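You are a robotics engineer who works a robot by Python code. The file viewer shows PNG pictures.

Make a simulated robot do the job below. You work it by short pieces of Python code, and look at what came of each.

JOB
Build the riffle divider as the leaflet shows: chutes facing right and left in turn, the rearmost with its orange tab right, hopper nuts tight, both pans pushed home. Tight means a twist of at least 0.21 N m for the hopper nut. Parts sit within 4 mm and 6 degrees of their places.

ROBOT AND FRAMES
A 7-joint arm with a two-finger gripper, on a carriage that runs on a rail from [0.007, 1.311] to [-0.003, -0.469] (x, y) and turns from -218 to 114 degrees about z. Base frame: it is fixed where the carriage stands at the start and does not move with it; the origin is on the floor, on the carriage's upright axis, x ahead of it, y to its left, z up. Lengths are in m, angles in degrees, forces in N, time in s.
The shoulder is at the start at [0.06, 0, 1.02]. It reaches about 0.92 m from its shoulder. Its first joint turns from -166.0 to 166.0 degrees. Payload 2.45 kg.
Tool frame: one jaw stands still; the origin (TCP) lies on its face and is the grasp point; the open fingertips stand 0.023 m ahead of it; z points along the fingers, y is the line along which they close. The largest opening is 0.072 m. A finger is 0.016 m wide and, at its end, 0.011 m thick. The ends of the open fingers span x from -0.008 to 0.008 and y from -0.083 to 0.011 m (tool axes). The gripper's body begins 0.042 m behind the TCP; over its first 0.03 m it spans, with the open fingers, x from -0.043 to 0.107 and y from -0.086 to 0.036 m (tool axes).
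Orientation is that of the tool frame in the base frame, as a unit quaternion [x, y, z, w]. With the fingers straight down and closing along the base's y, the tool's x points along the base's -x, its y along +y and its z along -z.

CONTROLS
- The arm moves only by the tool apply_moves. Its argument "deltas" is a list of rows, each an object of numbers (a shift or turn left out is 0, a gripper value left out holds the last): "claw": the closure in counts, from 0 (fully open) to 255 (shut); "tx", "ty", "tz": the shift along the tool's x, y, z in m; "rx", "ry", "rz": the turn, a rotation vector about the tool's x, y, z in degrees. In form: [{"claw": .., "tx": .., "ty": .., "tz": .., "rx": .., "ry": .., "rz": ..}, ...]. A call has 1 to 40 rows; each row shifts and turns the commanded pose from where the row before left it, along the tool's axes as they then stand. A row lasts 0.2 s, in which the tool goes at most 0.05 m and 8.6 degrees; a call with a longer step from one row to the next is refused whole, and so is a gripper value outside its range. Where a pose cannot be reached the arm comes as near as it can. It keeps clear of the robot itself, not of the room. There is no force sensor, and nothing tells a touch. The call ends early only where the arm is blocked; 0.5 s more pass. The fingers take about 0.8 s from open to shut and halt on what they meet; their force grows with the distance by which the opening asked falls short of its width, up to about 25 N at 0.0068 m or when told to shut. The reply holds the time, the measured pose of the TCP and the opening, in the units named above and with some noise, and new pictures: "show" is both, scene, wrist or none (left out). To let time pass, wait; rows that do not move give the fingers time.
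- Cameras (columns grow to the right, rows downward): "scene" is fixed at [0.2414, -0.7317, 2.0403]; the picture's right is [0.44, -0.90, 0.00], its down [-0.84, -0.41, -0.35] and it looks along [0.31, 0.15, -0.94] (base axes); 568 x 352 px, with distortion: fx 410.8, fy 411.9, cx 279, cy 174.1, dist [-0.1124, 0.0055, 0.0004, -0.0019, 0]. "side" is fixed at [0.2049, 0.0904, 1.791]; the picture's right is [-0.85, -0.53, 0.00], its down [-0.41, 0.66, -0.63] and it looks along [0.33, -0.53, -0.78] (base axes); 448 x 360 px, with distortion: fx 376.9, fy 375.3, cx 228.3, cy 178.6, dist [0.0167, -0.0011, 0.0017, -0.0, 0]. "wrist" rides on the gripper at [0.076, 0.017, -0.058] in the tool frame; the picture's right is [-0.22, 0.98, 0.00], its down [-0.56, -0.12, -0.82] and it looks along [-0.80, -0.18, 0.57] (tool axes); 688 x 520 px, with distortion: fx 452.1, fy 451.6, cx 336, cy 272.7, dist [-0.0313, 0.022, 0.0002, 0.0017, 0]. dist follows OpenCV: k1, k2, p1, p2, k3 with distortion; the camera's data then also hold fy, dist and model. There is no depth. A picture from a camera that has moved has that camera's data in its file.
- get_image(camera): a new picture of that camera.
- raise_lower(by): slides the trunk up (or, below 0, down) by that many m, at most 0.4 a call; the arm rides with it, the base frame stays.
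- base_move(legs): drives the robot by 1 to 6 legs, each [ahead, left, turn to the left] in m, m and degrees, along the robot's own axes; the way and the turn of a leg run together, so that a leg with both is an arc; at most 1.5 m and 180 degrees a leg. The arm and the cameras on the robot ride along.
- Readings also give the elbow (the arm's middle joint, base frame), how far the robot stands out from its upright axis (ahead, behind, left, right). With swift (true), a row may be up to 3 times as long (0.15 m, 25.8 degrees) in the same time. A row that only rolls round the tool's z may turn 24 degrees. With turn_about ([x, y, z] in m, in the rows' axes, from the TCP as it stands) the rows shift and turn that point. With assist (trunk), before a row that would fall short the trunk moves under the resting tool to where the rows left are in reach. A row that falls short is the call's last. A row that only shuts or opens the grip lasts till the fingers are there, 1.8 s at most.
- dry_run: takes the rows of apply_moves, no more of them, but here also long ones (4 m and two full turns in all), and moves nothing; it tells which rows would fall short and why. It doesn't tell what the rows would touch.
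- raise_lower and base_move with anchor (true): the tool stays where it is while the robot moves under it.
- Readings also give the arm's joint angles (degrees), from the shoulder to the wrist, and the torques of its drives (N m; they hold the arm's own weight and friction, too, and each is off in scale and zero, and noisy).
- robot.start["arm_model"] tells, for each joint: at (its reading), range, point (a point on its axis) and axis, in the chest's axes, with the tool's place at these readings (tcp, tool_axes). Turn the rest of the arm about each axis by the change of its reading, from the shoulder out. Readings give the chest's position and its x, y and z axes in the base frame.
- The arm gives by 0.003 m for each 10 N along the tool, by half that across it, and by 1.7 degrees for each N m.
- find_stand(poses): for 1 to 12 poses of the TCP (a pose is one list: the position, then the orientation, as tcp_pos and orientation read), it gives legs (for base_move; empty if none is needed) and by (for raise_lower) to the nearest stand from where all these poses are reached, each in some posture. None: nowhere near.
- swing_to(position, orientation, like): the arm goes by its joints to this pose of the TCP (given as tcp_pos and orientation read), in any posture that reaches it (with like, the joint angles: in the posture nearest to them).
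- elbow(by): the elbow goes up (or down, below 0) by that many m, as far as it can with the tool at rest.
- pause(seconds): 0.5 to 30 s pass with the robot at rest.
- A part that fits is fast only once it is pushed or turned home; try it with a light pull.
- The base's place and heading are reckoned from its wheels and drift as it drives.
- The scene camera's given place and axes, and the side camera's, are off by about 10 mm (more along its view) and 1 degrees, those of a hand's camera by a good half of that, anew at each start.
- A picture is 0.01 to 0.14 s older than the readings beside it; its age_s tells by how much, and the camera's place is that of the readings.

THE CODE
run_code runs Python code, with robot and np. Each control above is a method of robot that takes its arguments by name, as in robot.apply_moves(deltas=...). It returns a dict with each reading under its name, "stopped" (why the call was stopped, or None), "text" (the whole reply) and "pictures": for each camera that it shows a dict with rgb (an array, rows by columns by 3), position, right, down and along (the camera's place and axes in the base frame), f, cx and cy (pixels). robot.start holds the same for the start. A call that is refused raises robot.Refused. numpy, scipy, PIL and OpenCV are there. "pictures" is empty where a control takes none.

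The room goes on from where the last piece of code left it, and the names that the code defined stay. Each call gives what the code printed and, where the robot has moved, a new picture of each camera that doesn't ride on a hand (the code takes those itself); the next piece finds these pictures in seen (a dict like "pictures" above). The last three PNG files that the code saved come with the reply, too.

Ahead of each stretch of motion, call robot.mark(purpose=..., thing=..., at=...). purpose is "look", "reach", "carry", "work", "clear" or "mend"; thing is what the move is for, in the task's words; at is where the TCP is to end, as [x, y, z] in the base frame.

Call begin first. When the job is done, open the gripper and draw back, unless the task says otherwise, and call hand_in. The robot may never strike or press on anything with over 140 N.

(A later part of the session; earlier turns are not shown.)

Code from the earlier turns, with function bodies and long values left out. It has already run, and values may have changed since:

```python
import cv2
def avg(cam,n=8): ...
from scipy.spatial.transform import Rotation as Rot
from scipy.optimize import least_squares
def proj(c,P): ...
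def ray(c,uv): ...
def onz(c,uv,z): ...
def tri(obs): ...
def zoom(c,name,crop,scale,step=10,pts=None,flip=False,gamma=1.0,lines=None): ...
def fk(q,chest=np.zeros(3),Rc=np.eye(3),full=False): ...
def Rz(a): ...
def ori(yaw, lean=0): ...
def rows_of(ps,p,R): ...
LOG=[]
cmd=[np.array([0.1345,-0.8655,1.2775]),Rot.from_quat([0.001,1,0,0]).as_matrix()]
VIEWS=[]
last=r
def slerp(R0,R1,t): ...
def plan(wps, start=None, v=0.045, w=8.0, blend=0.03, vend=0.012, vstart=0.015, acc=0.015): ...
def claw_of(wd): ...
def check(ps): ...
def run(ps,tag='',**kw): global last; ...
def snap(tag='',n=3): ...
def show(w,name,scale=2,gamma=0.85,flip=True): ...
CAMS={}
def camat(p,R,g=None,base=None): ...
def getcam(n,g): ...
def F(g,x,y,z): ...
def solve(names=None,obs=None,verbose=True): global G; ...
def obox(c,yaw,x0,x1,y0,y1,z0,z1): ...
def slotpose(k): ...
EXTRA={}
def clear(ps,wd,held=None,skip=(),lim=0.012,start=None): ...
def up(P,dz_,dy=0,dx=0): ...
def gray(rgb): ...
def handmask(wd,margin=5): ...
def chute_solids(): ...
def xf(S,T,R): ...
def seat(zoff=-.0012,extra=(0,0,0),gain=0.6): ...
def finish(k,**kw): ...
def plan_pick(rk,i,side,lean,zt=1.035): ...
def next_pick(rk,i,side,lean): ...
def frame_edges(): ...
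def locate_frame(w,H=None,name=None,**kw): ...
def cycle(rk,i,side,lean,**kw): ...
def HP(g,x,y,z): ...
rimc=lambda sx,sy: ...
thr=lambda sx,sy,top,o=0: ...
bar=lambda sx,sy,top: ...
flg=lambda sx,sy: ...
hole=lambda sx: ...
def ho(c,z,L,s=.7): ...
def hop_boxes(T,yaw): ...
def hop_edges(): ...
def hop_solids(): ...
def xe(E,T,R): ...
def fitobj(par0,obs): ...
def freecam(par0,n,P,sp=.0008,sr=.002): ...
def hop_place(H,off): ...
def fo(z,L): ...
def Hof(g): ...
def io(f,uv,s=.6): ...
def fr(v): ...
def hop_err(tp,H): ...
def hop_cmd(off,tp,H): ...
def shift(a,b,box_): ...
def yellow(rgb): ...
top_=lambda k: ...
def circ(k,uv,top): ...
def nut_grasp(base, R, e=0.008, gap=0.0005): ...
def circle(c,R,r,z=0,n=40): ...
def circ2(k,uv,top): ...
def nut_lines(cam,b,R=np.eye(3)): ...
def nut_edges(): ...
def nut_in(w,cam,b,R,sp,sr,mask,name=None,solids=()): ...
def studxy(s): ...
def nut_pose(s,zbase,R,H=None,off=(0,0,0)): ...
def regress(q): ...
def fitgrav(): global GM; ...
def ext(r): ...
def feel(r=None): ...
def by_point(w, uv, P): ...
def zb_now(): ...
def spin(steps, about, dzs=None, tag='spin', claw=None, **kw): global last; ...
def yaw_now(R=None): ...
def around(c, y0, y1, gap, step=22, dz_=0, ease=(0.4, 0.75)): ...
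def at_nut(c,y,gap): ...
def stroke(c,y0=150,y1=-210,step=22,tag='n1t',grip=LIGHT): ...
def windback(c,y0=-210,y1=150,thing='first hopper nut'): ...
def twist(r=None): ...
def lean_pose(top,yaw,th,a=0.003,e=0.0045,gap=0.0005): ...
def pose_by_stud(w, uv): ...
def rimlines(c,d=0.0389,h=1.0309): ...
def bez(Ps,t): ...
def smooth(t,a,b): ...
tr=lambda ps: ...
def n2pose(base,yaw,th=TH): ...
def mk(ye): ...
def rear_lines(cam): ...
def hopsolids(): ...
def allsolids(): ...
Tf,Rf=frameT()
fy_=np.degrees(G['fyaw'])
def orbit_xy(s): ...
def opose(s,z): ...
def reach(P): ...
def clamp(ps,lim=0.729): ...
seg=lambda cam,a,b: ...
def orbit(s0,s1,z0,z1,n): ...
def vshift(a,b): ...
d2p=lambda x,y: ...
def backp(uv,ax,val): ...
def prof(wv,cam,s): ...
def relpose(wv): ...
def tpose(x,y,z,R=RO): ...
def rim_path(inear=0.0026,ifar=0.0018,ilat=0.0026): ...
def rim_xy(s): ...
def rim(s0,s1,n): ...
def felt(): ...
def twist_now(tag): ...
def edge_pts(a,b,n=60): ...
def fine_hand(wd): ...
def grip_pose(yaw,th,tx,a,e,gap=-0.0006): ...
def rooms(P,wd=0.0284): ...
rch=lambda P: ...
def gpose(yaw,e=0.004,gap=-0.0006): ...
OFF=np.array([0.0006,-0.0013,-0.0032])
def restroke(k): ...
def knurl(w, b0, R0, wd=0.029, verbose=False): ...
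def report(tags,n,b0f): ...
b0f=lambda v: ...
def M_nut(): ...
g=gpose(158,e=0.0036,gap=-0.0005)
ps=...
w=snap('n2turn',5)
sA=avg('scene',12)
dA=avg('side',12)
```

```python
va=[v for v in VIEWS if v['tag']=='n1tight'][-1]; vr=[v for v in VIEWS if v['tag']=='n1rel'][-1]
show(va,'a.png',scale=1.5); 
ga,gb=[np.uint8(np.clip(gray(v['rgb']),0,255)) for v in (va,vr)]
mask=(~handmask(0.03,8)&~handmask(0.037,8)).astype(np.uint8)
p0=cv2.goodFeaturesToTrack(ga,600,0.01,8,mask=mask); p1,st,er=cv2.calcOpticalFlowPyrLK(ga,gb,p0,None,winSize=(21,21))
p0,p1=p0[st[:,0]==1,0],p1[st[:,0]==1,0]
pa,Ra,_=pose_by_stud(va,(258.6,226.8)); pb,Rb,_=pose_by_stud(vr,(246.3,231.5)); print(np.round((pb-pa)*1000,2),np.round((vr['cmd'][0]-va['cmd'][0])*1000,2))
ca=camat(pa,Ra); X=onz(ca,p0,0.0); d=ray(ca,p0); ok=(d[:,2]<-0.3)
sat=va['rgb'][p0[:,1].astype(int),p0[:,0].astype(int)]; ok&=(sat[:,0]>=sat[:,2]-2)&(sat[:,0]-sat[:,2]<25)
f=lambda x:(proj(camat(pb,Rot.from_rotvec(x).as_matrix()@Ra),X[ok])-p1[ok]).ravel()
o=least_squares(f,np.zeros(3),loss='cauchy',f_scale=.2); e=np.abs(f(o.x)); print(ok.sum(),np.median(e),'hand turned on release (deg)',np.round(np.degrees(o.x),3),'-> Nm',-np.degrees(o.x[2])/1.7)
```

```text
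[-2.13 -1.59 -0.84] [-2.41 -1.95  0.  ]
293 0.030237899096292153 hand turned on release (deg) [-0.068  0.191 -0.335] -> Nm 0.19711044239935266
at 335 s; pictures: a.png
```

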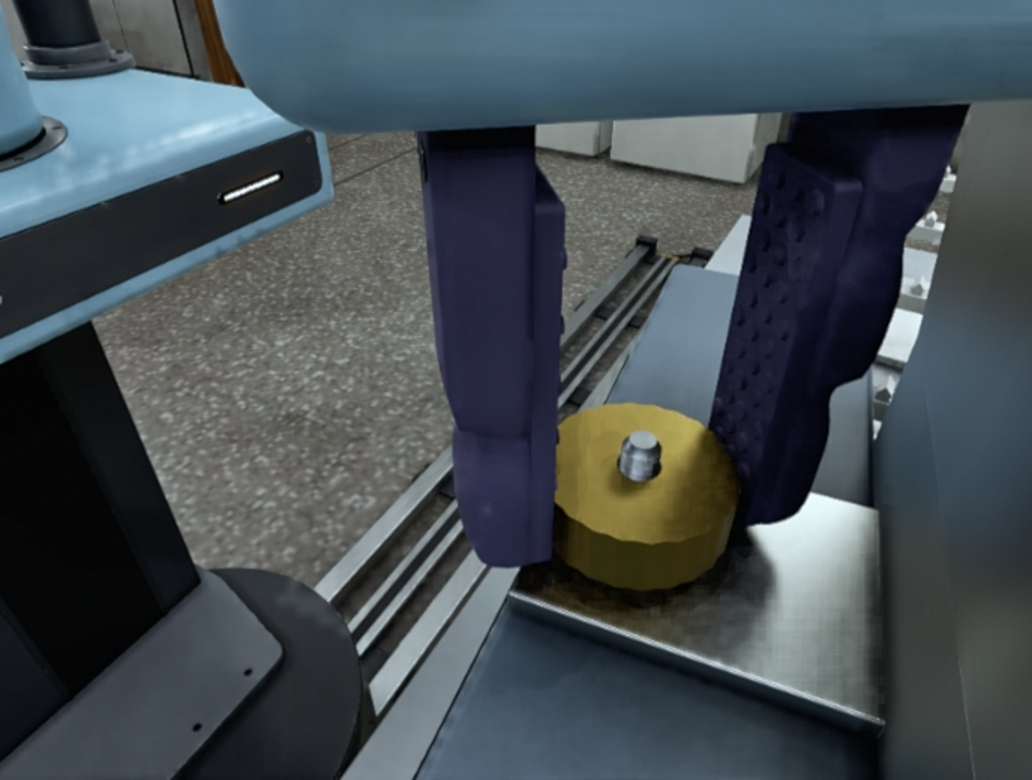

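```python
cS,cD=getcam('S',G),getcam('D',G)
s2=lambda X,Y:(340+X/7-.5,165+Y/7-.5); d2=lambda X,Y:(230+X/9-.5,60+Y/9-.5)
prs={'2BL':((755,191),(212,178)),'2BR':((918,265),(300,100)),'2FR':((724,824),(812,298)),'2FL':((538,738),(732,400)),'2hR':((605,899),(874,400)),'2hL':((552,873),(852,425)),
     '1BR':((607,206),(205,283)),'1FR':((403,768),(762,490)),'1FL':((218,686),(690,605)),'1hR':((292,848),(832,602)),'1hL':((238,828),(808,630))}
for k,(a,b) in prs.items(): print(k,tri([(cS,s2(*a)),(cD,d2(*b))]))
print([ (i,v['tag']) for i,v in enumerate(VIEWS)][:200]); print(CAMS.keys())
```

```text
2BL (array([ 0.7989, -1.0483,  0.8564]), [array([ 0. , -0.2]), array([0.1, 0.1])])
2BR (array([ 0.7982, -1.1282,  0.8514]), [array([-0.1,  0.2]), array([-0.2, -0.1])])
2FR (array([ 0.5354, -1.1213,  0.8479]), [array([ 0.1, -0.5]), array([0.3, 0.2])])
2FL (array([ 0.5362, -1.0364,  0.8505]), [array([ 0.1, -0.4]), array([0.3, 0.1])])
2hR (array([ 0.4896, -1.0888,  0.8334]), [array([ 0.1, -0.5]), array([0.3, 0.2])])
2hL (array([ 0.4898, -1.0635,  0.8375]), [array([ 0.1, -0.5]), array([0.4, 0.2])])
1BR (array([ 0.7689, -0.991 ,  0.8474]), [array([ 0.1, -0.3]), array([0.2, 0.1])])
1FR (array([ 0.5013, -0.988 ,  0.8522]), [array([ 0.1, -0.4]), array([0.3, 0.1])])
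1FL (array([ 0.4985, -0.9052,  0.8557]), [array([-0.1,  0.3]), array([-0.2, -0.1])])
1hR (array([ 0.4552, -0.9606,  0.8336]), [array([ 0.1, -0.2]), array([0.1, 0.1])])
1hL (array([ 0.4545, -0.9363,  0.837 ]), [array([ 0.2, -0.7]), array([0.5, 0.2])])
[(0, 'start2'), (1, 'v1'), (2, 'v2'), (3, 'pre0'), (4, 'grip0'), (5, 'top0'), (6, 'hov0'), (7, 'seat0'), (8, 'pre1'), (9, 'grip1'), (10, 'hov1'), (11, 'seat1'), (12, 'pre2'), (13, 'grip2'), (14, 'hov2'), (15, 'seat2'), (16, 'pre3'), (17, 'grip3'), (18, 'hov3'), (19, 'seat3'), (20, 'pre4'), (21, 'grip4'), (22, 'hov4'), (23, 'seat4'), (24, 'pre5'), (25, 'grip5'), (26, 'hov5'), (27, 'seat5'), (28, 'pre6'), (29, 'grip6'), (30, 'hov6'), (31, 'seat6'), (32, 'pre7'), (33, 'grip7'), (34, 'hov7'), (35, 'seat7'), (36, 'pre8'), (37, 'grip8'), (38, 'hov8'), (39, 'seat8'), (40, 'pre9'), (41, 'grip9'), (42, 'hov9'), (43, 'seat9'), (44, 'pre10'), (45, 'grip10'), (46, 'hov10'), (47, 'seat10'), (48, 'pre11'), (49, 'grip11'), (50, 'hov11'), (51, 'seat11'), (52, 'pre12'), (53, 'grip12'), (54, 'hov12'), (55, 'seat12'), (56, 'pre13'), (57, 'grip13'), (58, 'ent13'), (59, 'hov13'), (60, 'seat13'), (61, 'preH'), (62, 'gripH'), (63, 'hovH'), (64, 'hovH2'), (65, 'seatH'), (66, 'preN1'), (67, 'gripN1'), (68, 'hovN1'), (69, 'n1hover2'), (70, 'n1on'), (71, 'n1dn'), (72, 'n1t'), (73, 'n1t'), (74, 'n1t'), (75, 'n1b'), (76, 'n1t'), (77, 'n1t'), (78, 'n1t'), (79, 'n1t'), (80, 'n1tight'), (81, 'n1tight'), (82, 'n1tight'), (83, 'n1rel'), (84, 'n2hov'), (85, 'n2grip'), (86, 'n2over'), (87, 'n2on'), (88, 'n2dn'), (89, 'n2start'), (90, 'n2rel'), (91, 'n2ohov'), (92, 'n2press'), (93, 'n2orbit'), (94, 'n2orbit'), (95, 'n2ease'), (96, 'n2rim'), (97, 'n2rim'), (98, 'n2tight'), (99, 'n2tight'), (100, 'n2tight'), (101, 'n2hov2'), (102, 'n2grip2'), (103, 'n2turn'), (104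, 'n2turn'), (105, 'n2regrip'), (106, 'n2turn'), (107, 'n2turn'), (108, 'n2turn'), (109, 'n2turn'), (110, 'n2regrip'), (111, 'n2turn'), (112, 'n2turn'), (113, 'n2regrip'), (114, 'n2turn'), (115, 'n2turn'), (116, 'n2turn'), (117, 'n2regrip'), (118, 'n2turn'), (119, 'n2turn'), (120, 'n2turn')]
dict_keys(['S', 'D', 'W0', 'start2', 'v1', 'v2', 'pre0', 'grip0', 'top0', 'hov0', 'seat0', 'hov6', 'seat5'])
at 335 s; pictures: none, as the robot has not moved
```

```python
show(VIEWS[0],'a.png',scale=1.6,gamma=.7); show(VIEWS[1],'b.png',scale=1.6,gamma=.7); show(VIEWS[2],'c.png',scale=1.6,gamma=.7)
```

```text
at 335 s; pictures: a.png, b.png, c.png
```

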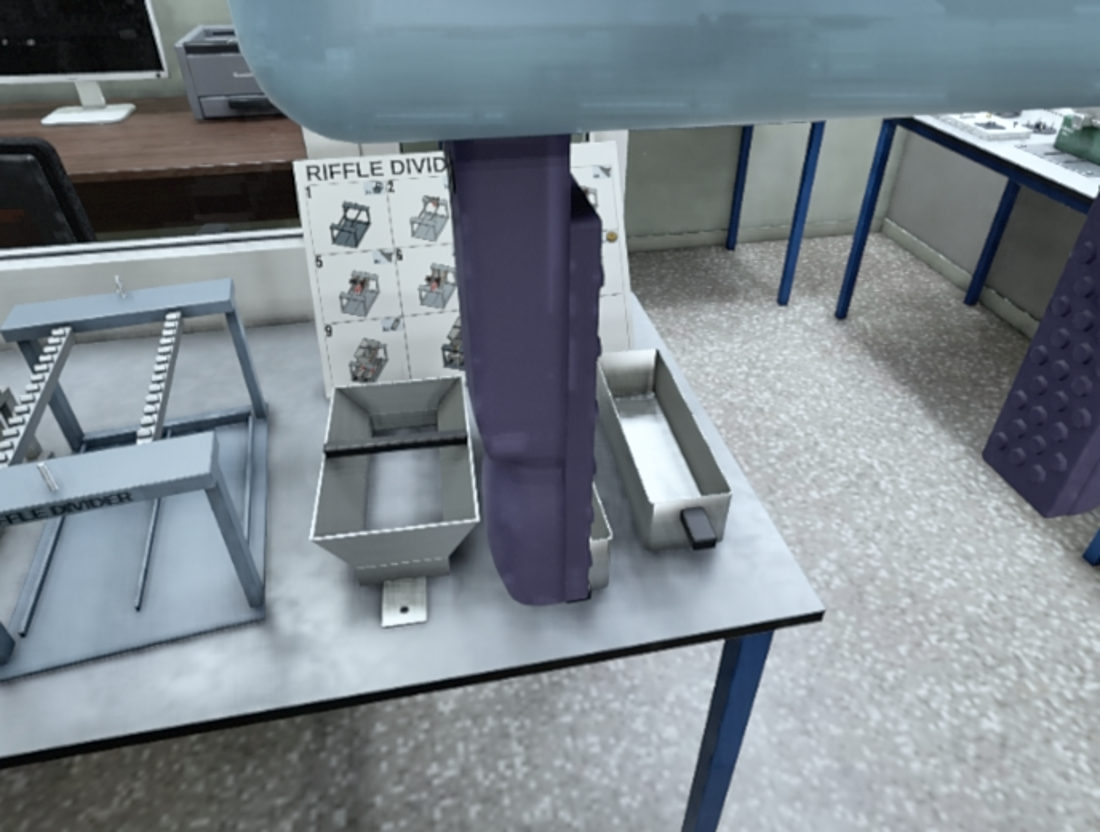

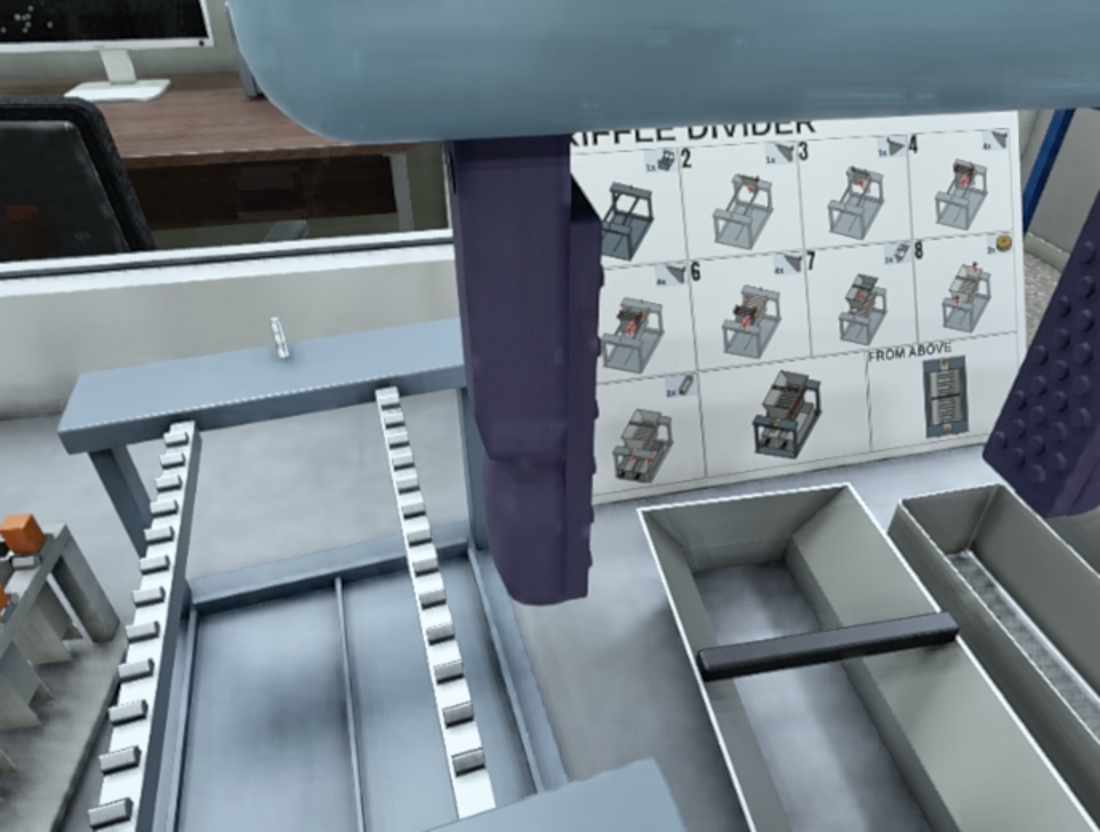

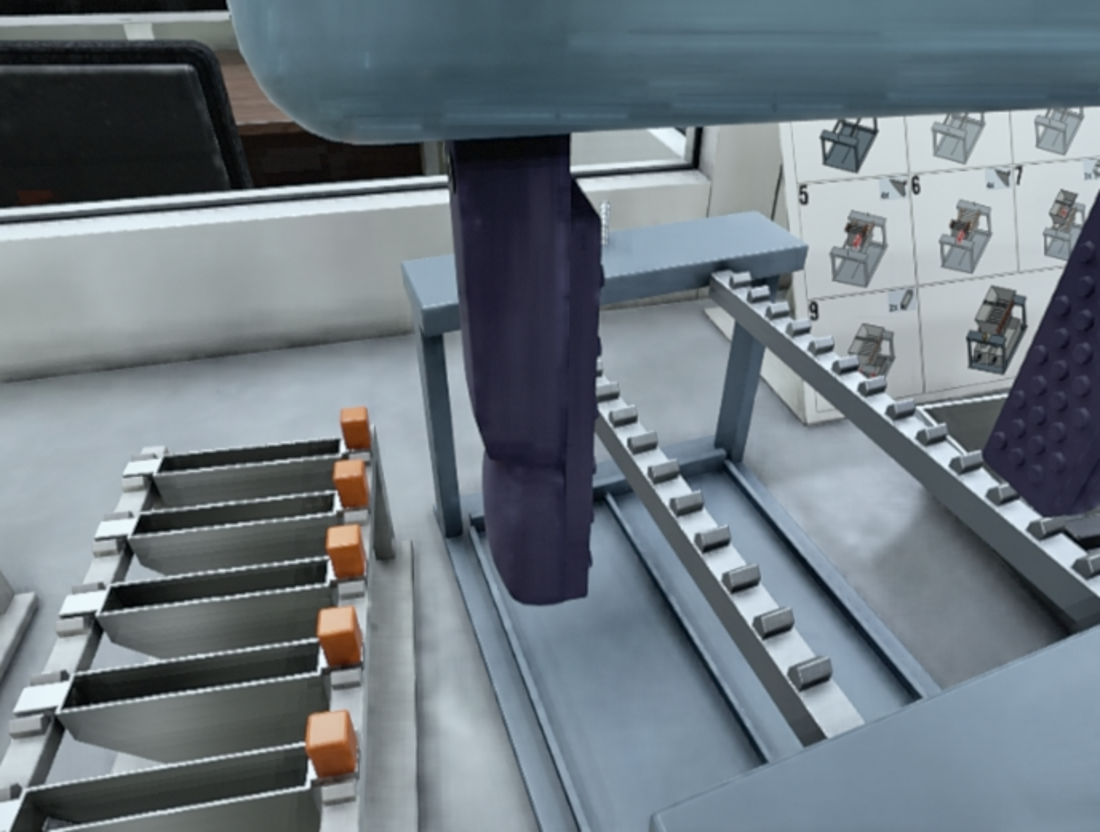

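```python
def crop_disp(x0,y0,x1,y1,s=1.6): return (int(688-x1/s),int(520-y1/s),int(688-x0/s),int(520-y0/s))
cA=crop_disp(0,380,290,700); cB=crop_disp(150,490,590,832); cC=crop_disp(410,400,950,832)
print(cA,cB,cC)
zoom(VIEWS[0],'a.png',cA,5.5,step=10,flip=True,gamma=.9); zoom(VIEWS[1],'b.png',cB,4.2,step=20,flip=True,gamma=.9); zoom(VIEWS[2],'c.png',cC,3.5,step=20,flip=True,gamma=.8)
```

```text
(506, 82, 688, 282) (319, 0, 594, 213) (94, 0, 431, 270)
at 335 s; pictures: a.png, b.png, c.png
```

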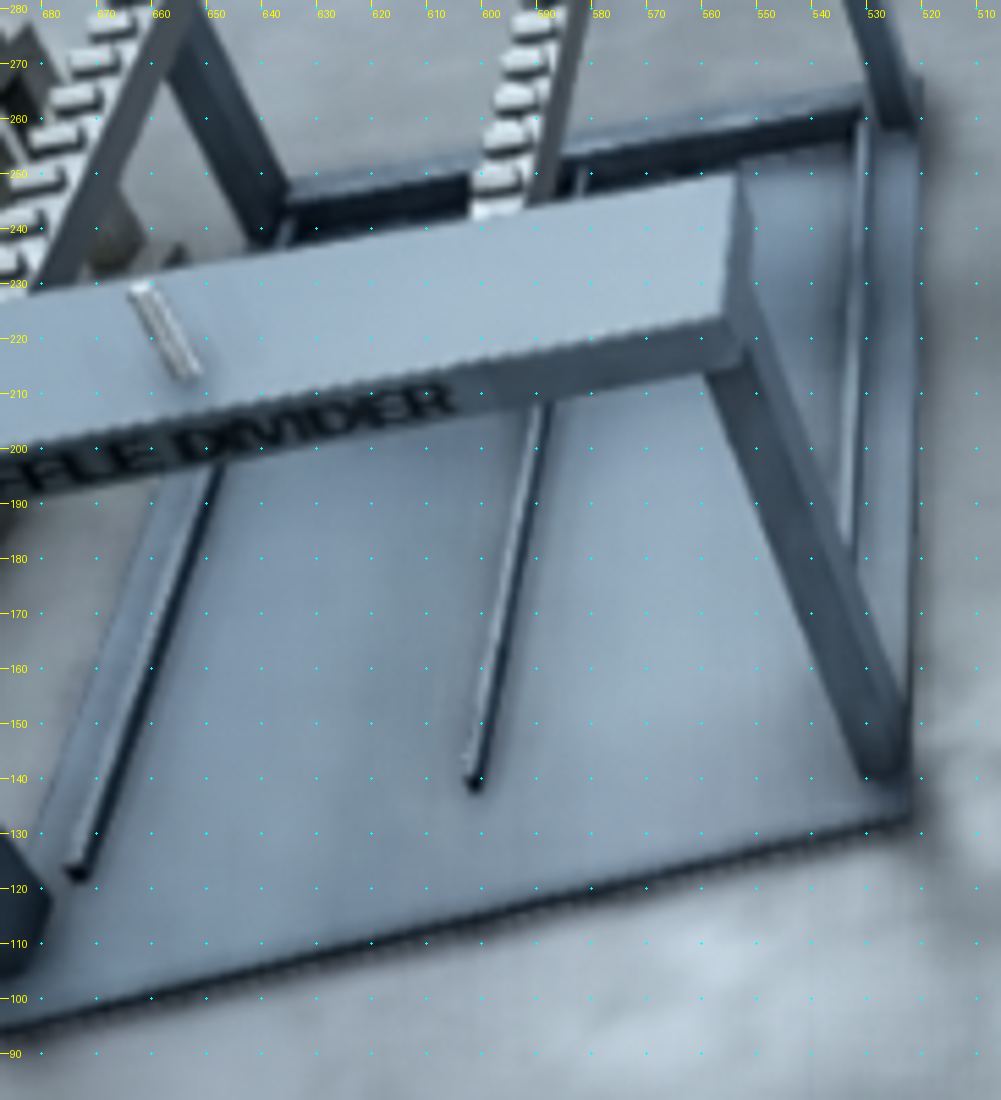

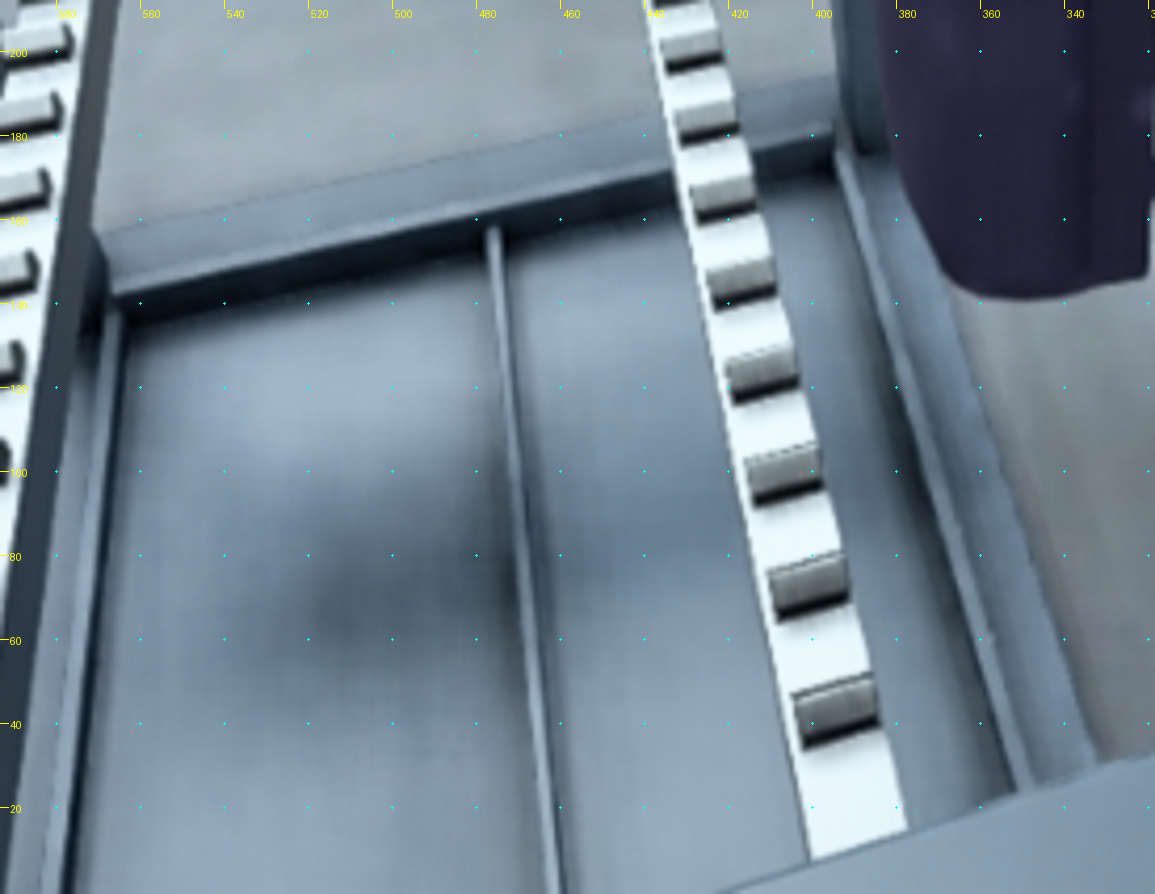

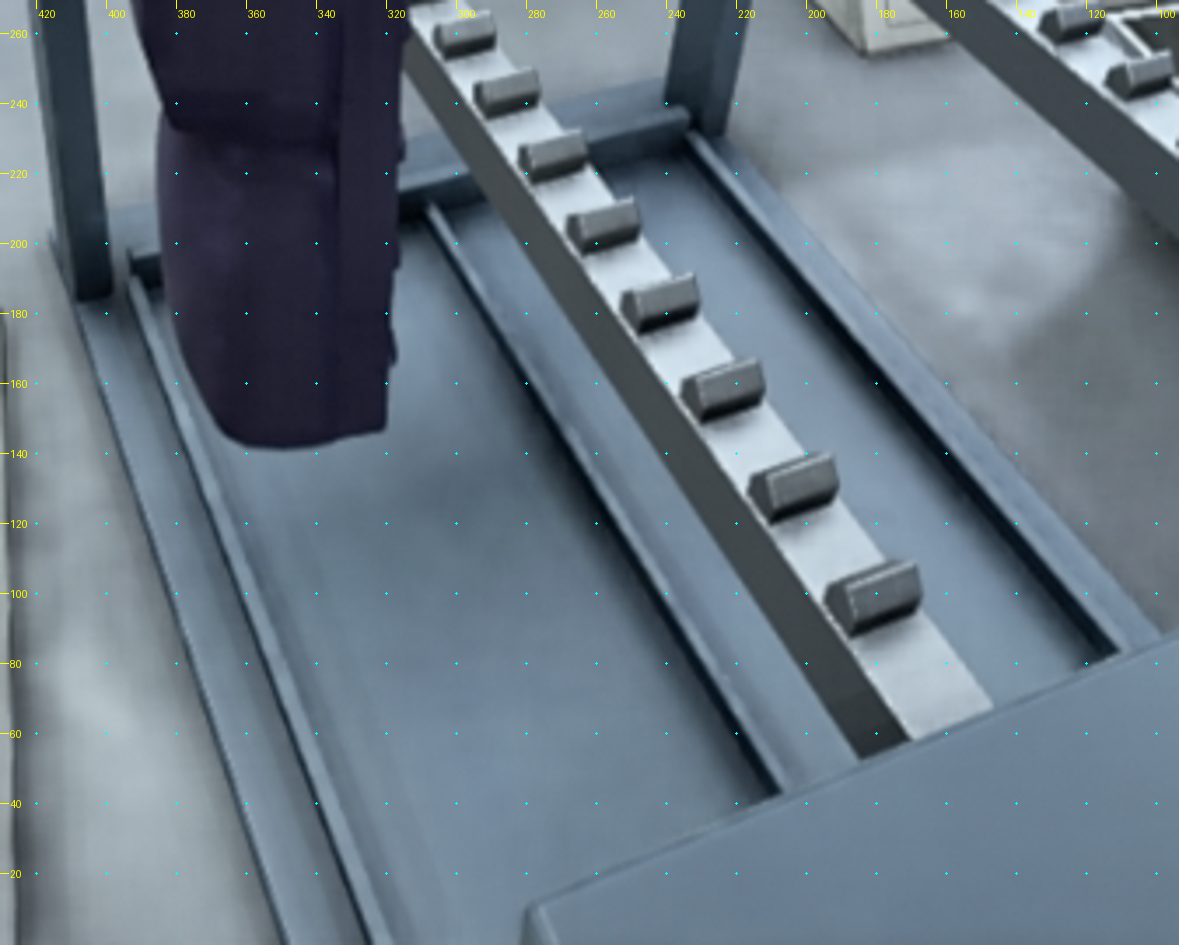

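```python
c0,c1,c2=getcam('start2',G),getcam('v1',G),getcam('v2',G)
A_=lambda X,Y:(688-X/5.5-.5,282-Y/5.5-.5); B2=lambda X,Y:(594-X/4.2-.5,213-Y/4.2-.5); C2=lambda X,Y:(431-X/3.5-.5,270-Y/3.5-.5)
loc=lambda P:np.round((np.array(P)-Tf)@Rf,4)
def t_(n,obs): P,e=tri(obs); print(n,loc(P),np.round(np.abs(e).max(),1))
t_('centre guide top at stop',[(c0,A_(583,168)),(c1,B2(493,228)),(c2,C2(432,203))])
t_('right guide top at stop',[(c0,A_(862,123)),(c1,B2(843,148)),(c2,C2(695,133))])
t_('left guide top at stop',[(c0,A_(290,220)),(c1,B2(113,311)),(c2,C2(135,279))])
t_('stop top right',[(c0,A_(866,103)),(c1,B2(836,127)),(c2,C2(688,117))])
t_('rear post right foot',[(c0,A_(880,130)),(c1,B2(862,155)),(c2,C2(703,137))])
for z in (0.784,0.786,0.788):
    print('plate',z,[loc(onz(c,[uv],z)[0])[:2].tolist() for c,uv in[(c0,A_(910,815)),(c0,A_(0,1026)),(c0,A_(868,780)),(c0,A_(901,774)),(c0,A_(475,796)),(c0,A_(88,882)),(c0,A_(53,905)),(c2,C2(112,297)),(c2,C2(80,302))]])
for z in (0.790,0.792,0.794):
    print('guide tops',z,[loc(onz(c,[uv],z)[0])[:2].tolist() for c,uv in[(c0,A_(467,772)),(c0,A_(480,772)),(c0,A_(64,865)),(c0,A_(80,865)),(c1,B2(545,890)),(c1,B2(562,890)),(c1,B2(1016,788)),(c1,B2(1034,786)),(c1,B2(45,890)),(c1,B2(62,890))]])
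print('chute bottom',G['zt'],[ (k,np.round(min(s[:,2].min() for s in xf(chute_solids(),slotpose(k)[0],Rz(slotpose(k)[1]))),4)) for k in (0,13)])
```

```text
centre guide top at stop [ 0.1345 -0.      0.7968] 0.4
right guide top at stop [ 0.1349 -0.0924  0.796 ] 0.5
left guide top at stop [0.1357 0.0924 0.796 ] 0.8
stop top right [ 0.1416 -0.0932  0.7982] 0.6
rear post right foot [ 0.1364 -0.0974  0.7908] 0.8
plate 0.784 [[-0.1738, -0.109], [-0.1724, 0.103], [-0.1584, -0.0981], [-0.159, -0.1065], [-0.1325, 0.0024], [-0.132, 0.0939], [-0.1371, 0.1005], [0.1422, 0.0981], [0.1435, 0.1073]]
plate 0.786 [[-0.1755, -0.1095], [-0.1742, 0.1018], [-0.1602, -0.0986], [-0.1608, -0.107], [-0.1344, 0.0015], [-0.1339, 0.0926], [-0.139, 0.0993], [0.1403, 0.0984], [0.1416, 0.1076]]
plate 0.788 [[-0.1773, -0.11], [-0.1759, 0.1005], [-0.162, -0.0991], [-0.1626, -0.1075], [-0.1363, 0.0007], [-0.1358, 0.0914], [-0.1409, 0.098], [0.1384, 0.0988], [0.1396, 0.1079]]
guide tops 0.79 [[-0.129, 0.003], [-0.13, -0.0003], [-0.13, 0.0975], [-0.1312, 0.0936], [-0.0316, 0.0022], [-0.0326, -0.0009], [-0.0408, -0.0911], [-0.0416, -0.0947], [-0.002, 0.0953], [-0.003, 0.0921]]
guide tops 0.792 [[-0.1309, 0.0021], [-0.1319, -0.0012], [-0.1319, 0.0963], [-0.1331, 0.0924], [-0.0326, 0.002], [-0.0336, -0.0012], [-0.0417, -0.0908], [-0.0425, -0.0944], [-0.0031, 0.0946], [-0.0041, 0.0914]]
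guide tops 0.794 [[-0.1328, 0.0012], [-0.1339, -0.0021], [-0.1338, 0.095], [-0.135, 0.0911], [-0.0336, 0.0018], [-0.0346, -0.0014], [-0.0427, -0.0906], [-0.0434, -0.0942], [-0.0043, 0.0939], [-0.0053, 0.0908]]
chute bottom 0.9077071604323202 [(0, np.float64(0.8717)), (13, np.float64(0.8717))]
at 335 s; pictures: none, as the robot has not moved
```

```python
for l in LOG:
    if 'H' in l['tag'] or 'hop' in l['tag'].lower() or 'N1' in l['tag']:
        Fh,d=ext(l['r']); print(l['tag'],l['r']['grip_width'],np.round(Fh,1),np.round(d,2))
iv=[i for i,v in enumerate(VIEWS) if v['tag']=='preH'][0]
show(VIEWS[iv],'a.png',scale=1.5,gamma=.8)
zoom(VIEWS[0],'b.png',(215,160,325,315),7,step=10,flip=True,gamma=.8)
zoom(VIEWS[1],'c.png',(70,205,320,345),4.5,step=0,flip=True,gamma=1)
```

```text
preH 0.0272 [ 0.3 -0.1  0. ] [ 0.24 -0.05  0.16  0.33  0.02 -0.05  0.05]
gripH 0.0137 [-0.4  0.1  0.5] [-0.15  0.51  0.05 -0.32 -0.01  0.08 -0.03]
hovH 0.0137 [-0.   0.1 -2.9] [ 0.42 -1.63  0.46 -1.    0.02  0.02 -0.04]
hovH2 0.0137 [-0.8  0.2 -2.4] [-0.07 -1.28  0.13 -1.2  -0.06  0.01 -0.02]
seatH 0.0137 [-2.5 -0.5  0.4] [-0.44  0.63  0.41 -1.11  0.02 -0.12 -0.11]
preN1 0.0435 [ 0.3 -0.4 -0.3] [-0.4  -0.15  0.15  0.2  -0.01 -0.12  0.04]
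gripN1 0.0282 [ 0.5 -0.4  0.2] [-0.44  0.19  0.21  0.22 -0.08  0.03  0.02]
hovN1 0.0282 [-0.2 -0.1 -0.4] [-0.31 -0.25  0.03 -0.09 -0.03 -0.01  0.04]
at 335 s; pictures: a.png, b.png, c.png
```

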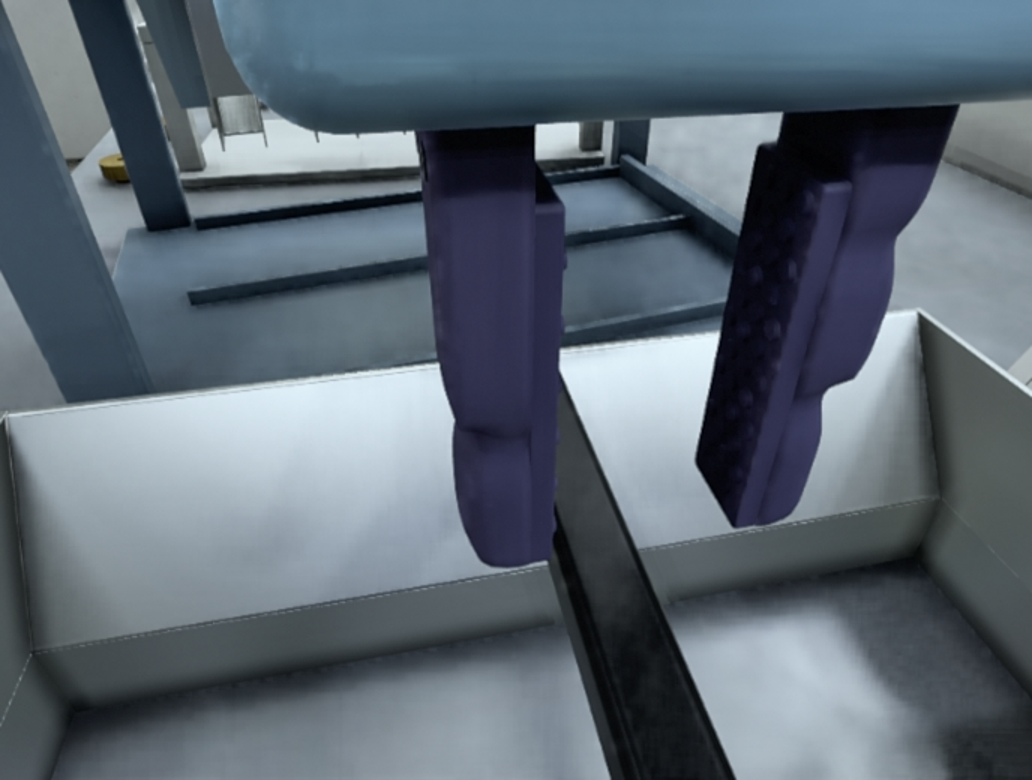

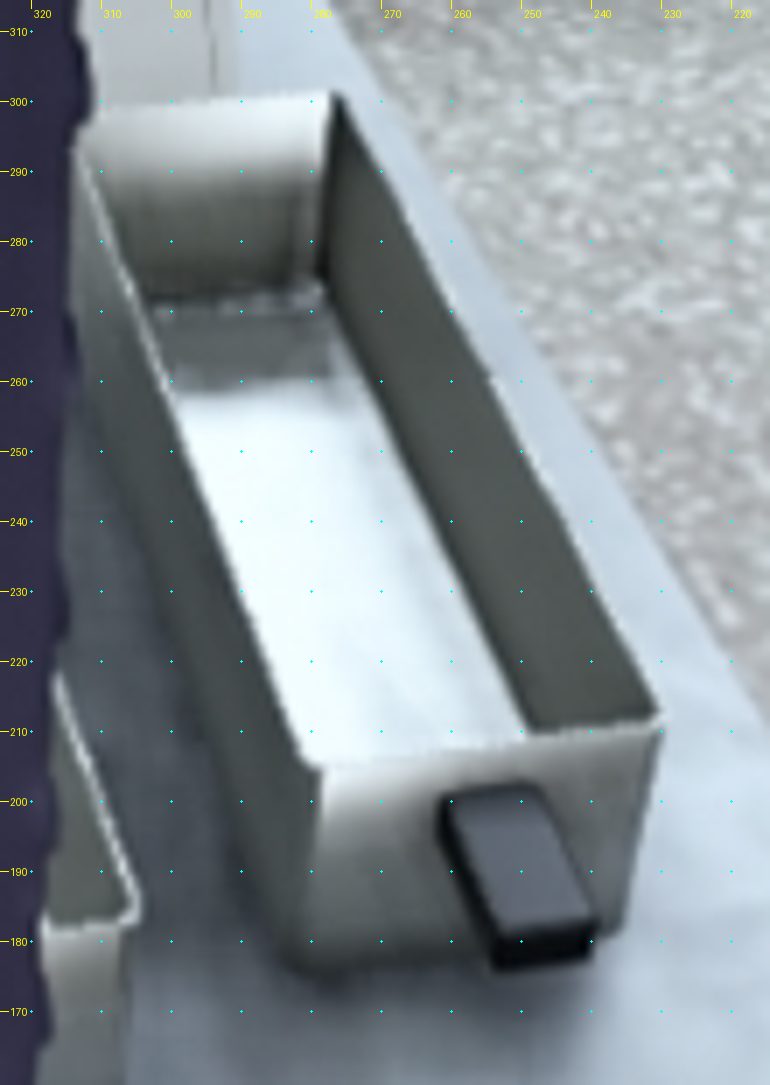

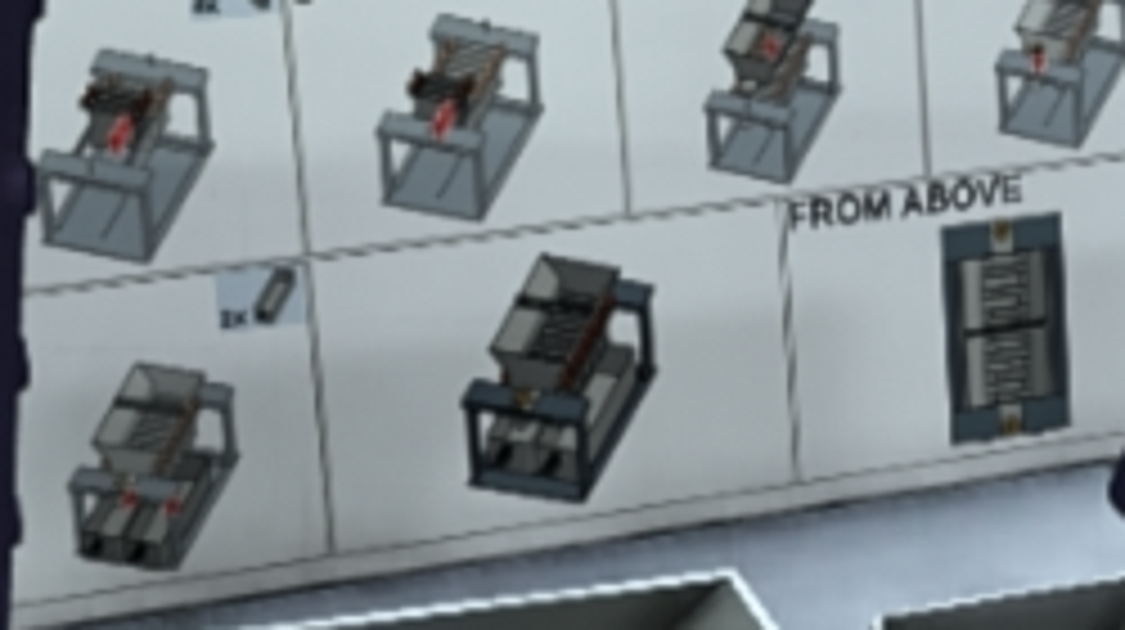

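```python
b2=lambda X,Y:(325-X/7-.5,315-Y/7-.5)
def panpt(i,n):
    def f(g):
        L,W,H,hl,hw,hz,ht=[g[k] for k in('L','W','H','hl','hw','hz','ht')]
        P={'BL':(L/2,W/2,H),'BR':(L/2,-W/2,H),'FL':(-L/2,W/2,H),'FR':(-L/2,-W/2,H),'FLb':(-L/2,W/2,0),'FRb':(-L/2,-W/2,0),
           'hL':(-L/2-hl,hw/2,hz),'hR':(-L/2-hl,-hw/2,hz),'hL0':(-L/2,hw/2,hz),'hR0':(-L/2,-hw/2,hz),'hLb':(-L/2-hl,hw/2,hz-ht),'hRb':(-L/2-hl,-hw/2,hz-ht)}[n]
        return np.array([g['x%d'%i],g['y%d'%i],0.7804])+Rz(g['a%d'%i])@np.array(P)
    return f
OB=[]
for k,(a,b) in prs.items(): OB+=[(cS,panpt(int(k[0]),k[1:]),s2(*a),.7),(cD,panpt(int(k[0]),k[1:]),d2(*b),.7)]
OB+=[(cS,panpt(1,'BL'),s2(435,131),.7),(cS,panpt(1,'FLb'),s2(190,705),1.2)]
for i,n,xy in[(2,'BR',(337,91)),(2,'FR',(662,716)),(2,'FL',(308,765)),(2,'FRb',(622,930)),(2,'hL0',(446,795)),(2,'hR0',(535,786)),(2,'hL',(503,930)),(2,'hR',(598,916)),(2,'hLb',(496,970)),(2,'hRb',(590,958)),(1,'FR',(141,920))]: OB.append((c0,panpt(i,n),b2(*xy),.7))
v1d=lambda X,Y:(688-X/1.6-.5,520-Y/1.6-.5)
OB+=[(c1,panpt(1,'BL'),v1d(902,499),1),(c1,panpt(1,'BR'),v1d(1001,484),1)]
PG=dict(L=.267,W=.084,H=.072,hl=.046,hw=.026,hz=.056,ht=.01,x1=.634,y1=-.948,a1=-.5,x2=.667,y2=-1.083,a2=-2); ks=list(PG)
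rs_=lambda x:np.concatenate([(proj(c,[f(dict(zip(ks,x)))])[0]-uv)/s for c,f,uv,s in OB])
o=least_squares(rs_,[PG[k] for k in ks],loss='soft_l1'); PG=dict(zip(ks,o.x)); print({k:round(v,4) for k,v in PG.items()},np.round(np.median(abs(o.fun)),2),np.round(abs(o.fun).max(),2))
for j4 in (130,140,147):
    q=[0,30,0,j4,0,60,0]; p_,R_=fk(q); print(j4,np.linalg.norm(p_-R_[:,2]*.1816-[.06,0,0]))
def q7(P): return [float(x) for x in np.r_[P[0],Rot.from_matrix(P[1]).as_quat()]]
def panT(i): return np.array([PG['x%d'%i],PG['y%d'%i],0.7804]),PG['a%d'%i]
def laneT(s,xc,dz=0): return F(G,xc,s*0.0462,0.788+dz),fy_
def wall_grip(Tp,a,th,gx=-0.05,e=0.028,gap=0):
    R=ori(a,th); tip=Tp+Rz(a)@np.array([gx,PG['W']/2+gap,PG['H']-e]); return tip-R[:,2]*.023,R
def handle_grip(Tp,a,flip=1):
    z=Rz(a)@[1,0,0]; y=np.array([0,0,-1.]); R=np.c_[np.cross(y,z),y,z]; tip=Tp+Rz(a)@np.array([-PG['L']/2-.003,0,PG['hz']-PG['ht']]); return tip-z*.023,R
for nm,gf,xe in (('wall25',lambda T_,a:wall_grip(T_,a,25),-0.125),('handle',handle_grip,0.002)):
    for i,s in((1,-1),(2,1)):
        Ps=[gf(*panT(i)),gf(*laneT(s,-0.315,.01)),gf(*laneT(s,-0.25,.003)),gf(*laneT(s,xe))]
        r=robot.find_stand(poses=[q7(P) for P in Ps]); print(nm,i,np.round([rch(P) for P in Ps],3),r['text'][:200].replace('\n',' '))
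```

```text
{'L': np.float64(0.2669), 'W': np.float64(0.0801), 'H': np.float64(0.0693), 'hl': np.float64(0.0442), 'hw': np.float64(0.0214), 'hz': np.float64(0.0554), 'ht': np.float64(0.0102), 'x1': np.float64(0.6335), 'y1': np.float64(-0.9485), 'a1': np.float64(-0.0452), 'x2': np.float64(0.6682), 'y2': np.float64(-1.0839), 'a2': np.float64(-2.3969)} 0.51 1.8
130 0.3849098852316659
140 0.3304798605237953
147 0.29129205803759933
wall25 1 [0.634 0.241 0.293 0.4  ] legs: [] by: -0.3
wall25 2 [0.753 0.197 0.257 0.375] legs: None by: None
handle 1 [0.608 0.328 0.333 0.437] legs: [] by: 0.0
handle 2 [0.721 0.284 0.29  0.405] legs: None by: None
at 335 s; pictures: scene, side
```

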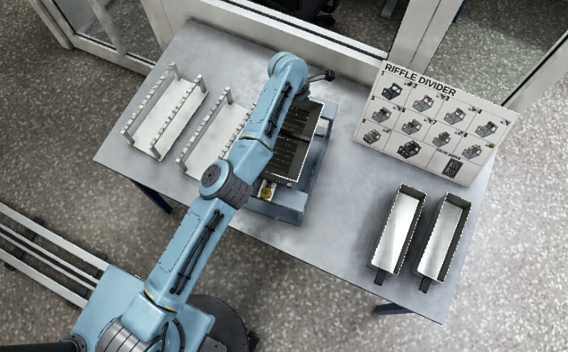

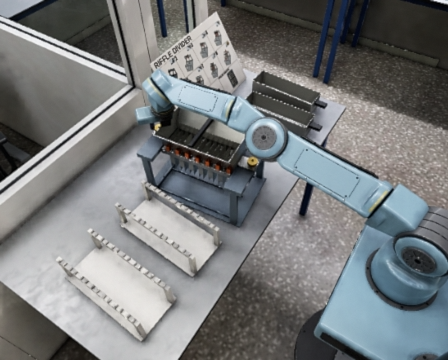

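```python
def hposes(i,s): return [handle_grip(*panT(i)),handle_grip(*laneT(s,-0.315,.01)),handle_grip(*laneT(s,-0.25,.003)),handle_grip(*laneT(s,0.002))]
for i,s in((2,-1),(1,1)):
    Ps=hposes(i,s); r=robot.find_stand(poses=[q7(P) for P in Ps]); print(i,s,np.round([rch(P) for P in Ps],3),r['text'][:200].replace('\n',' '))
r=robot.find_stand(poses=[q7(P) for P in hposes(2,-1)+hposes(1,1)]); print(r['text'])
r=robot.find_stand(poses=[q7(P) for P in hposes(2,-1)+hposes(1,1)[:1]+hposes(1,1)[2:]]); print(r['text'])
cF=studxy(-1)+[0,0,0.967]
def cm(P): return (P[0]-OFF,)+tuple(P[1:])
pre=[up((cmd[0],cmd[1]),0.07,dx=-0.02),cm(up(at_nut(cF,130,0.003),0.08)),cm(at_nut(cF,130,0.003)),cm(at_nut(cF,108,0.003)),cm(up(at_nut(cF,108,0.003),0.03,dx=-0.03))]
H2=hposes(2,-1)
path=pre+[cm(up(H2[0],0.05,dx=-0.1)),cm(H2[0]),cm(up(H2[0],0.09,dx=-0.02)),cm(up(H2[1],0.09,dx=0.05))]+[cm(P) for P in H2[1:]]
path[8]=(path[8][0]+[0,-0.2,0],path[8][1])
print(robot.dry_run(deltas=rows_of(path,*cmd))['text'])
```

```text
2 -1 [0.721 0.328 0.333 0.437] legs: [[0.0, 0.0, -15.0]] by: -0.5
1 1 [0.608 0.284 0.29  0.405] legs: [[0.0001, 0.0727, 0.0]] by: 0.0
legs: None
by: None
legs: None
by: None
every row is in reach
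at 335 s; pictures: scene, side
```

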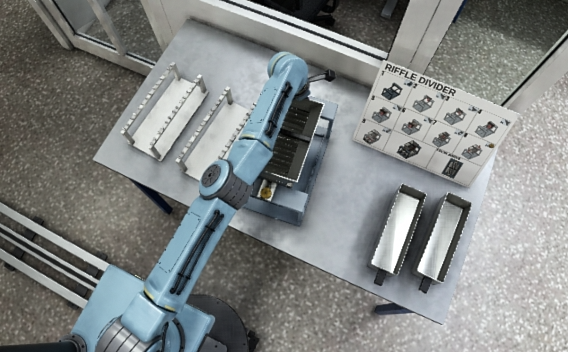

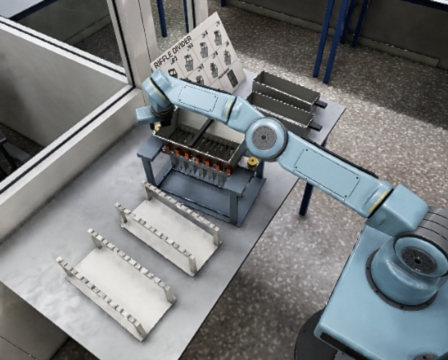

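```python
EXTRA['nutF']=obox(studxy(-1),0,-.011,.011,-.011,.011,.965,.981); EXTRA['nutR']=obox(studxy(1),0,-.011,.011,-.011,.011,.965,.981)
EXTRA['hopend-1']=obox(Tf,fy_,-0.1220,-0.1204,-.074,.076,.962,1.032)
P0=(cmd[0].copy(),cmd[1].copy()); Pa=gpose(141,e=0.002,gap=0.0003)
OFFf=np.array([0.0007,-0.0009,-0.0028]); cF=studxy(-1)+[0,0,0.967]-OFFf+[0,0,0.0003]
YF=131; Pg=at_nut(cF,YF,0.0034)
B=[Pa[0]+[-0.002,0,0.018],Pa[0]+[-0.012,0,0.085],[0.72,-0.545,1.105],[0.56,-0.565,1.10],Pg[0]+[-0.012,-0.002,0.085],Pg[0]+[-0.002,0,0.025]]
wps=[(B[0],Pa[1],0.006)]+[(bez(B,t),slerp(Pa[1],Pg[1],smooth(t,0.2,0.85)),0.01) for t in np.linspace(0,1,21)[1:]]+[Pg]
ps=clamp(plan(wps,start=Pa,v=0.045,w=8,vstart=0.005,vend=0.005,acc=0.008),0.7315)
print(len(ps),clear(tr(ps[:3]),0.0335,start=tr([Pa])[0],lim=0.012)); print(clear(tr(ps[3:]),0.0365,start=tr(ps)[2],lim=0.02))
allp=[(cmd[0],cmd[1],claw_of(0.0365)),Pa]+ps; print(check(allp))
```

```text
15 reach 0.731; fix-hopend1 -0.2@0, fix-nutR 1.2@0, mov-nutR 3.9@0, housing-hopend1 5.9@0, wrist-hopside1 11.2@0, fix-stud1 11.5@0
reach 0.706; fix-hopend1 -0.6@0, mov-nutF 2.4@10, fix-nutF 2.8@11, mov-hopend-1 4.0@8, housing-hopend-1 7.1@11, housing-hopside1 7.1@11, fix-hopfl-1 9.0@11, mov-hopfl-1 9.0@11
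every row is in reach
at 335 s; pictures: scene, side
```

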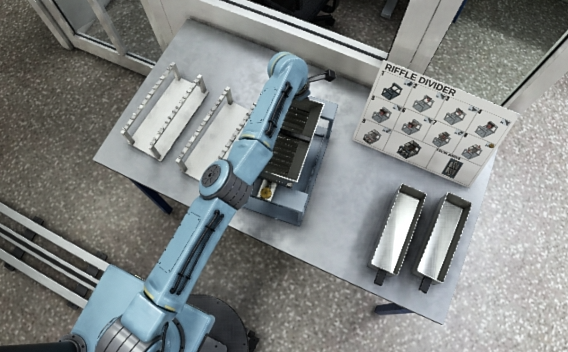

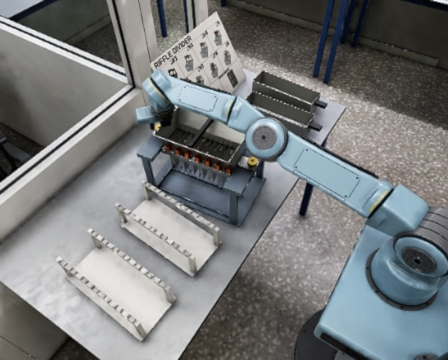

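```python
Pa=gpose(143,e=0.002,gap=0.0003)
wps=[(Pa[0]+[-0.002,0,0.025],Pa[1],0.01),(Pa[0]+[-0.012,0,0.088],Pa[1],0.025),(np.array([0.68,-0.553,1.10]),slerp(Pa[1],Pg[1],.55),0.06),(Pg[0]+[-0.008,-0.001,0.088],Pg[1],0.03),(Pg[0]+[-0.002,0,0.02],Pg[1],0.008),Pg]
ps=clamp(plan(wps,start=Pa,v=0.045,w=8,vstart=0.005,vend=0.005,acc=0.008),0.7315)
c1_=clear(tr(ps[:2]),0.0335,start=tr([Pa])[0],lim=0.012); c2_=clear(tr(ps[2:-2]),0.0365,start=tr(ps)[1],lim=0.02); print(len(ps),c1_); print(c2_)
allp=[(cmd[0],cmd[1],claw_of(0.0365)),Pa]+ps; t=check(allp); print(t)
import re
vals=[float(x) for x in re.findall(r' (-?\d+\.\d)@',c2_)]
if t.startswith('every') and min(vals)>4:
    robot.mark(purpose='clear',thing='second hopper nut',at=[float(x) for x in Pa[0]])
    run(allp[:2],'n2done'); w=snap('n2done',5); report(('n2done',),1,b0f)
    robot.mark(purpose='reach',thing='first hopper nut',at=[float(x) for x in Pg[0]])
    run(ps,'ton1'); print(feel()); w=snap('n1again',5); show(w,'w.png',scale=1.5)
```

```text
16 reach 0.731; fix-hopend1 0.2@0, fix-nutR 1.1@0, mov-nutR 4.0@0, housing-hopend1 6.0@0, wrist-hopside1 11.3@0, fix-stud1 11.4@0
reach 0.731; fix-hopend1 4.9@0, mov-hopend-1 9.0@11, mov-nutF 14.7@11, fix-nutF 15.2@11, mov-stud-1 15.6@11, fix-stud-1 18.1@11
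every row is in reach
n2done 2 rows t 336.0 tcp [ 0.8369 -0.5387  1.0014] err(mm) [ 0.5 -0.8 -3.3] rot(deg) [-0.26  0.5  -0.16] grip 0.0357 q [11.1, 78.5, 51.3, 22.5, -86.9, 85.2, -159.7] tq [-1.45, -30.36, 3.17, -3.93, 0.59, 0.51, -0.17] chest z 1.107 stopped None
n2done    yaw 143.0  knurl (world, mod 15) 5.39  amp 0.12 n 345  base in hand [ -7.8 -14.   33.1]
ton1 16 rows t 339.7 tcp [ 0.5168 -0.5722  0.9955] err(mm) [ 0.1 -0.9 -4.8] rot(deg) [ 0.21 -0.1  -0.29] grip 0.0357 q [57.9, 57.4, 69.9, 111.9, -83.8, 72.7, -109.8] tq [-1.56, -19.54, 7.37, -3.08, 0.12, -0.16, -0.27] chest z 1.107 stopped None
force on hand [-0.9 -0.8  1.1] N, j7 0.00 Nm
at 340 s; pictures: scene, side, w.png
```

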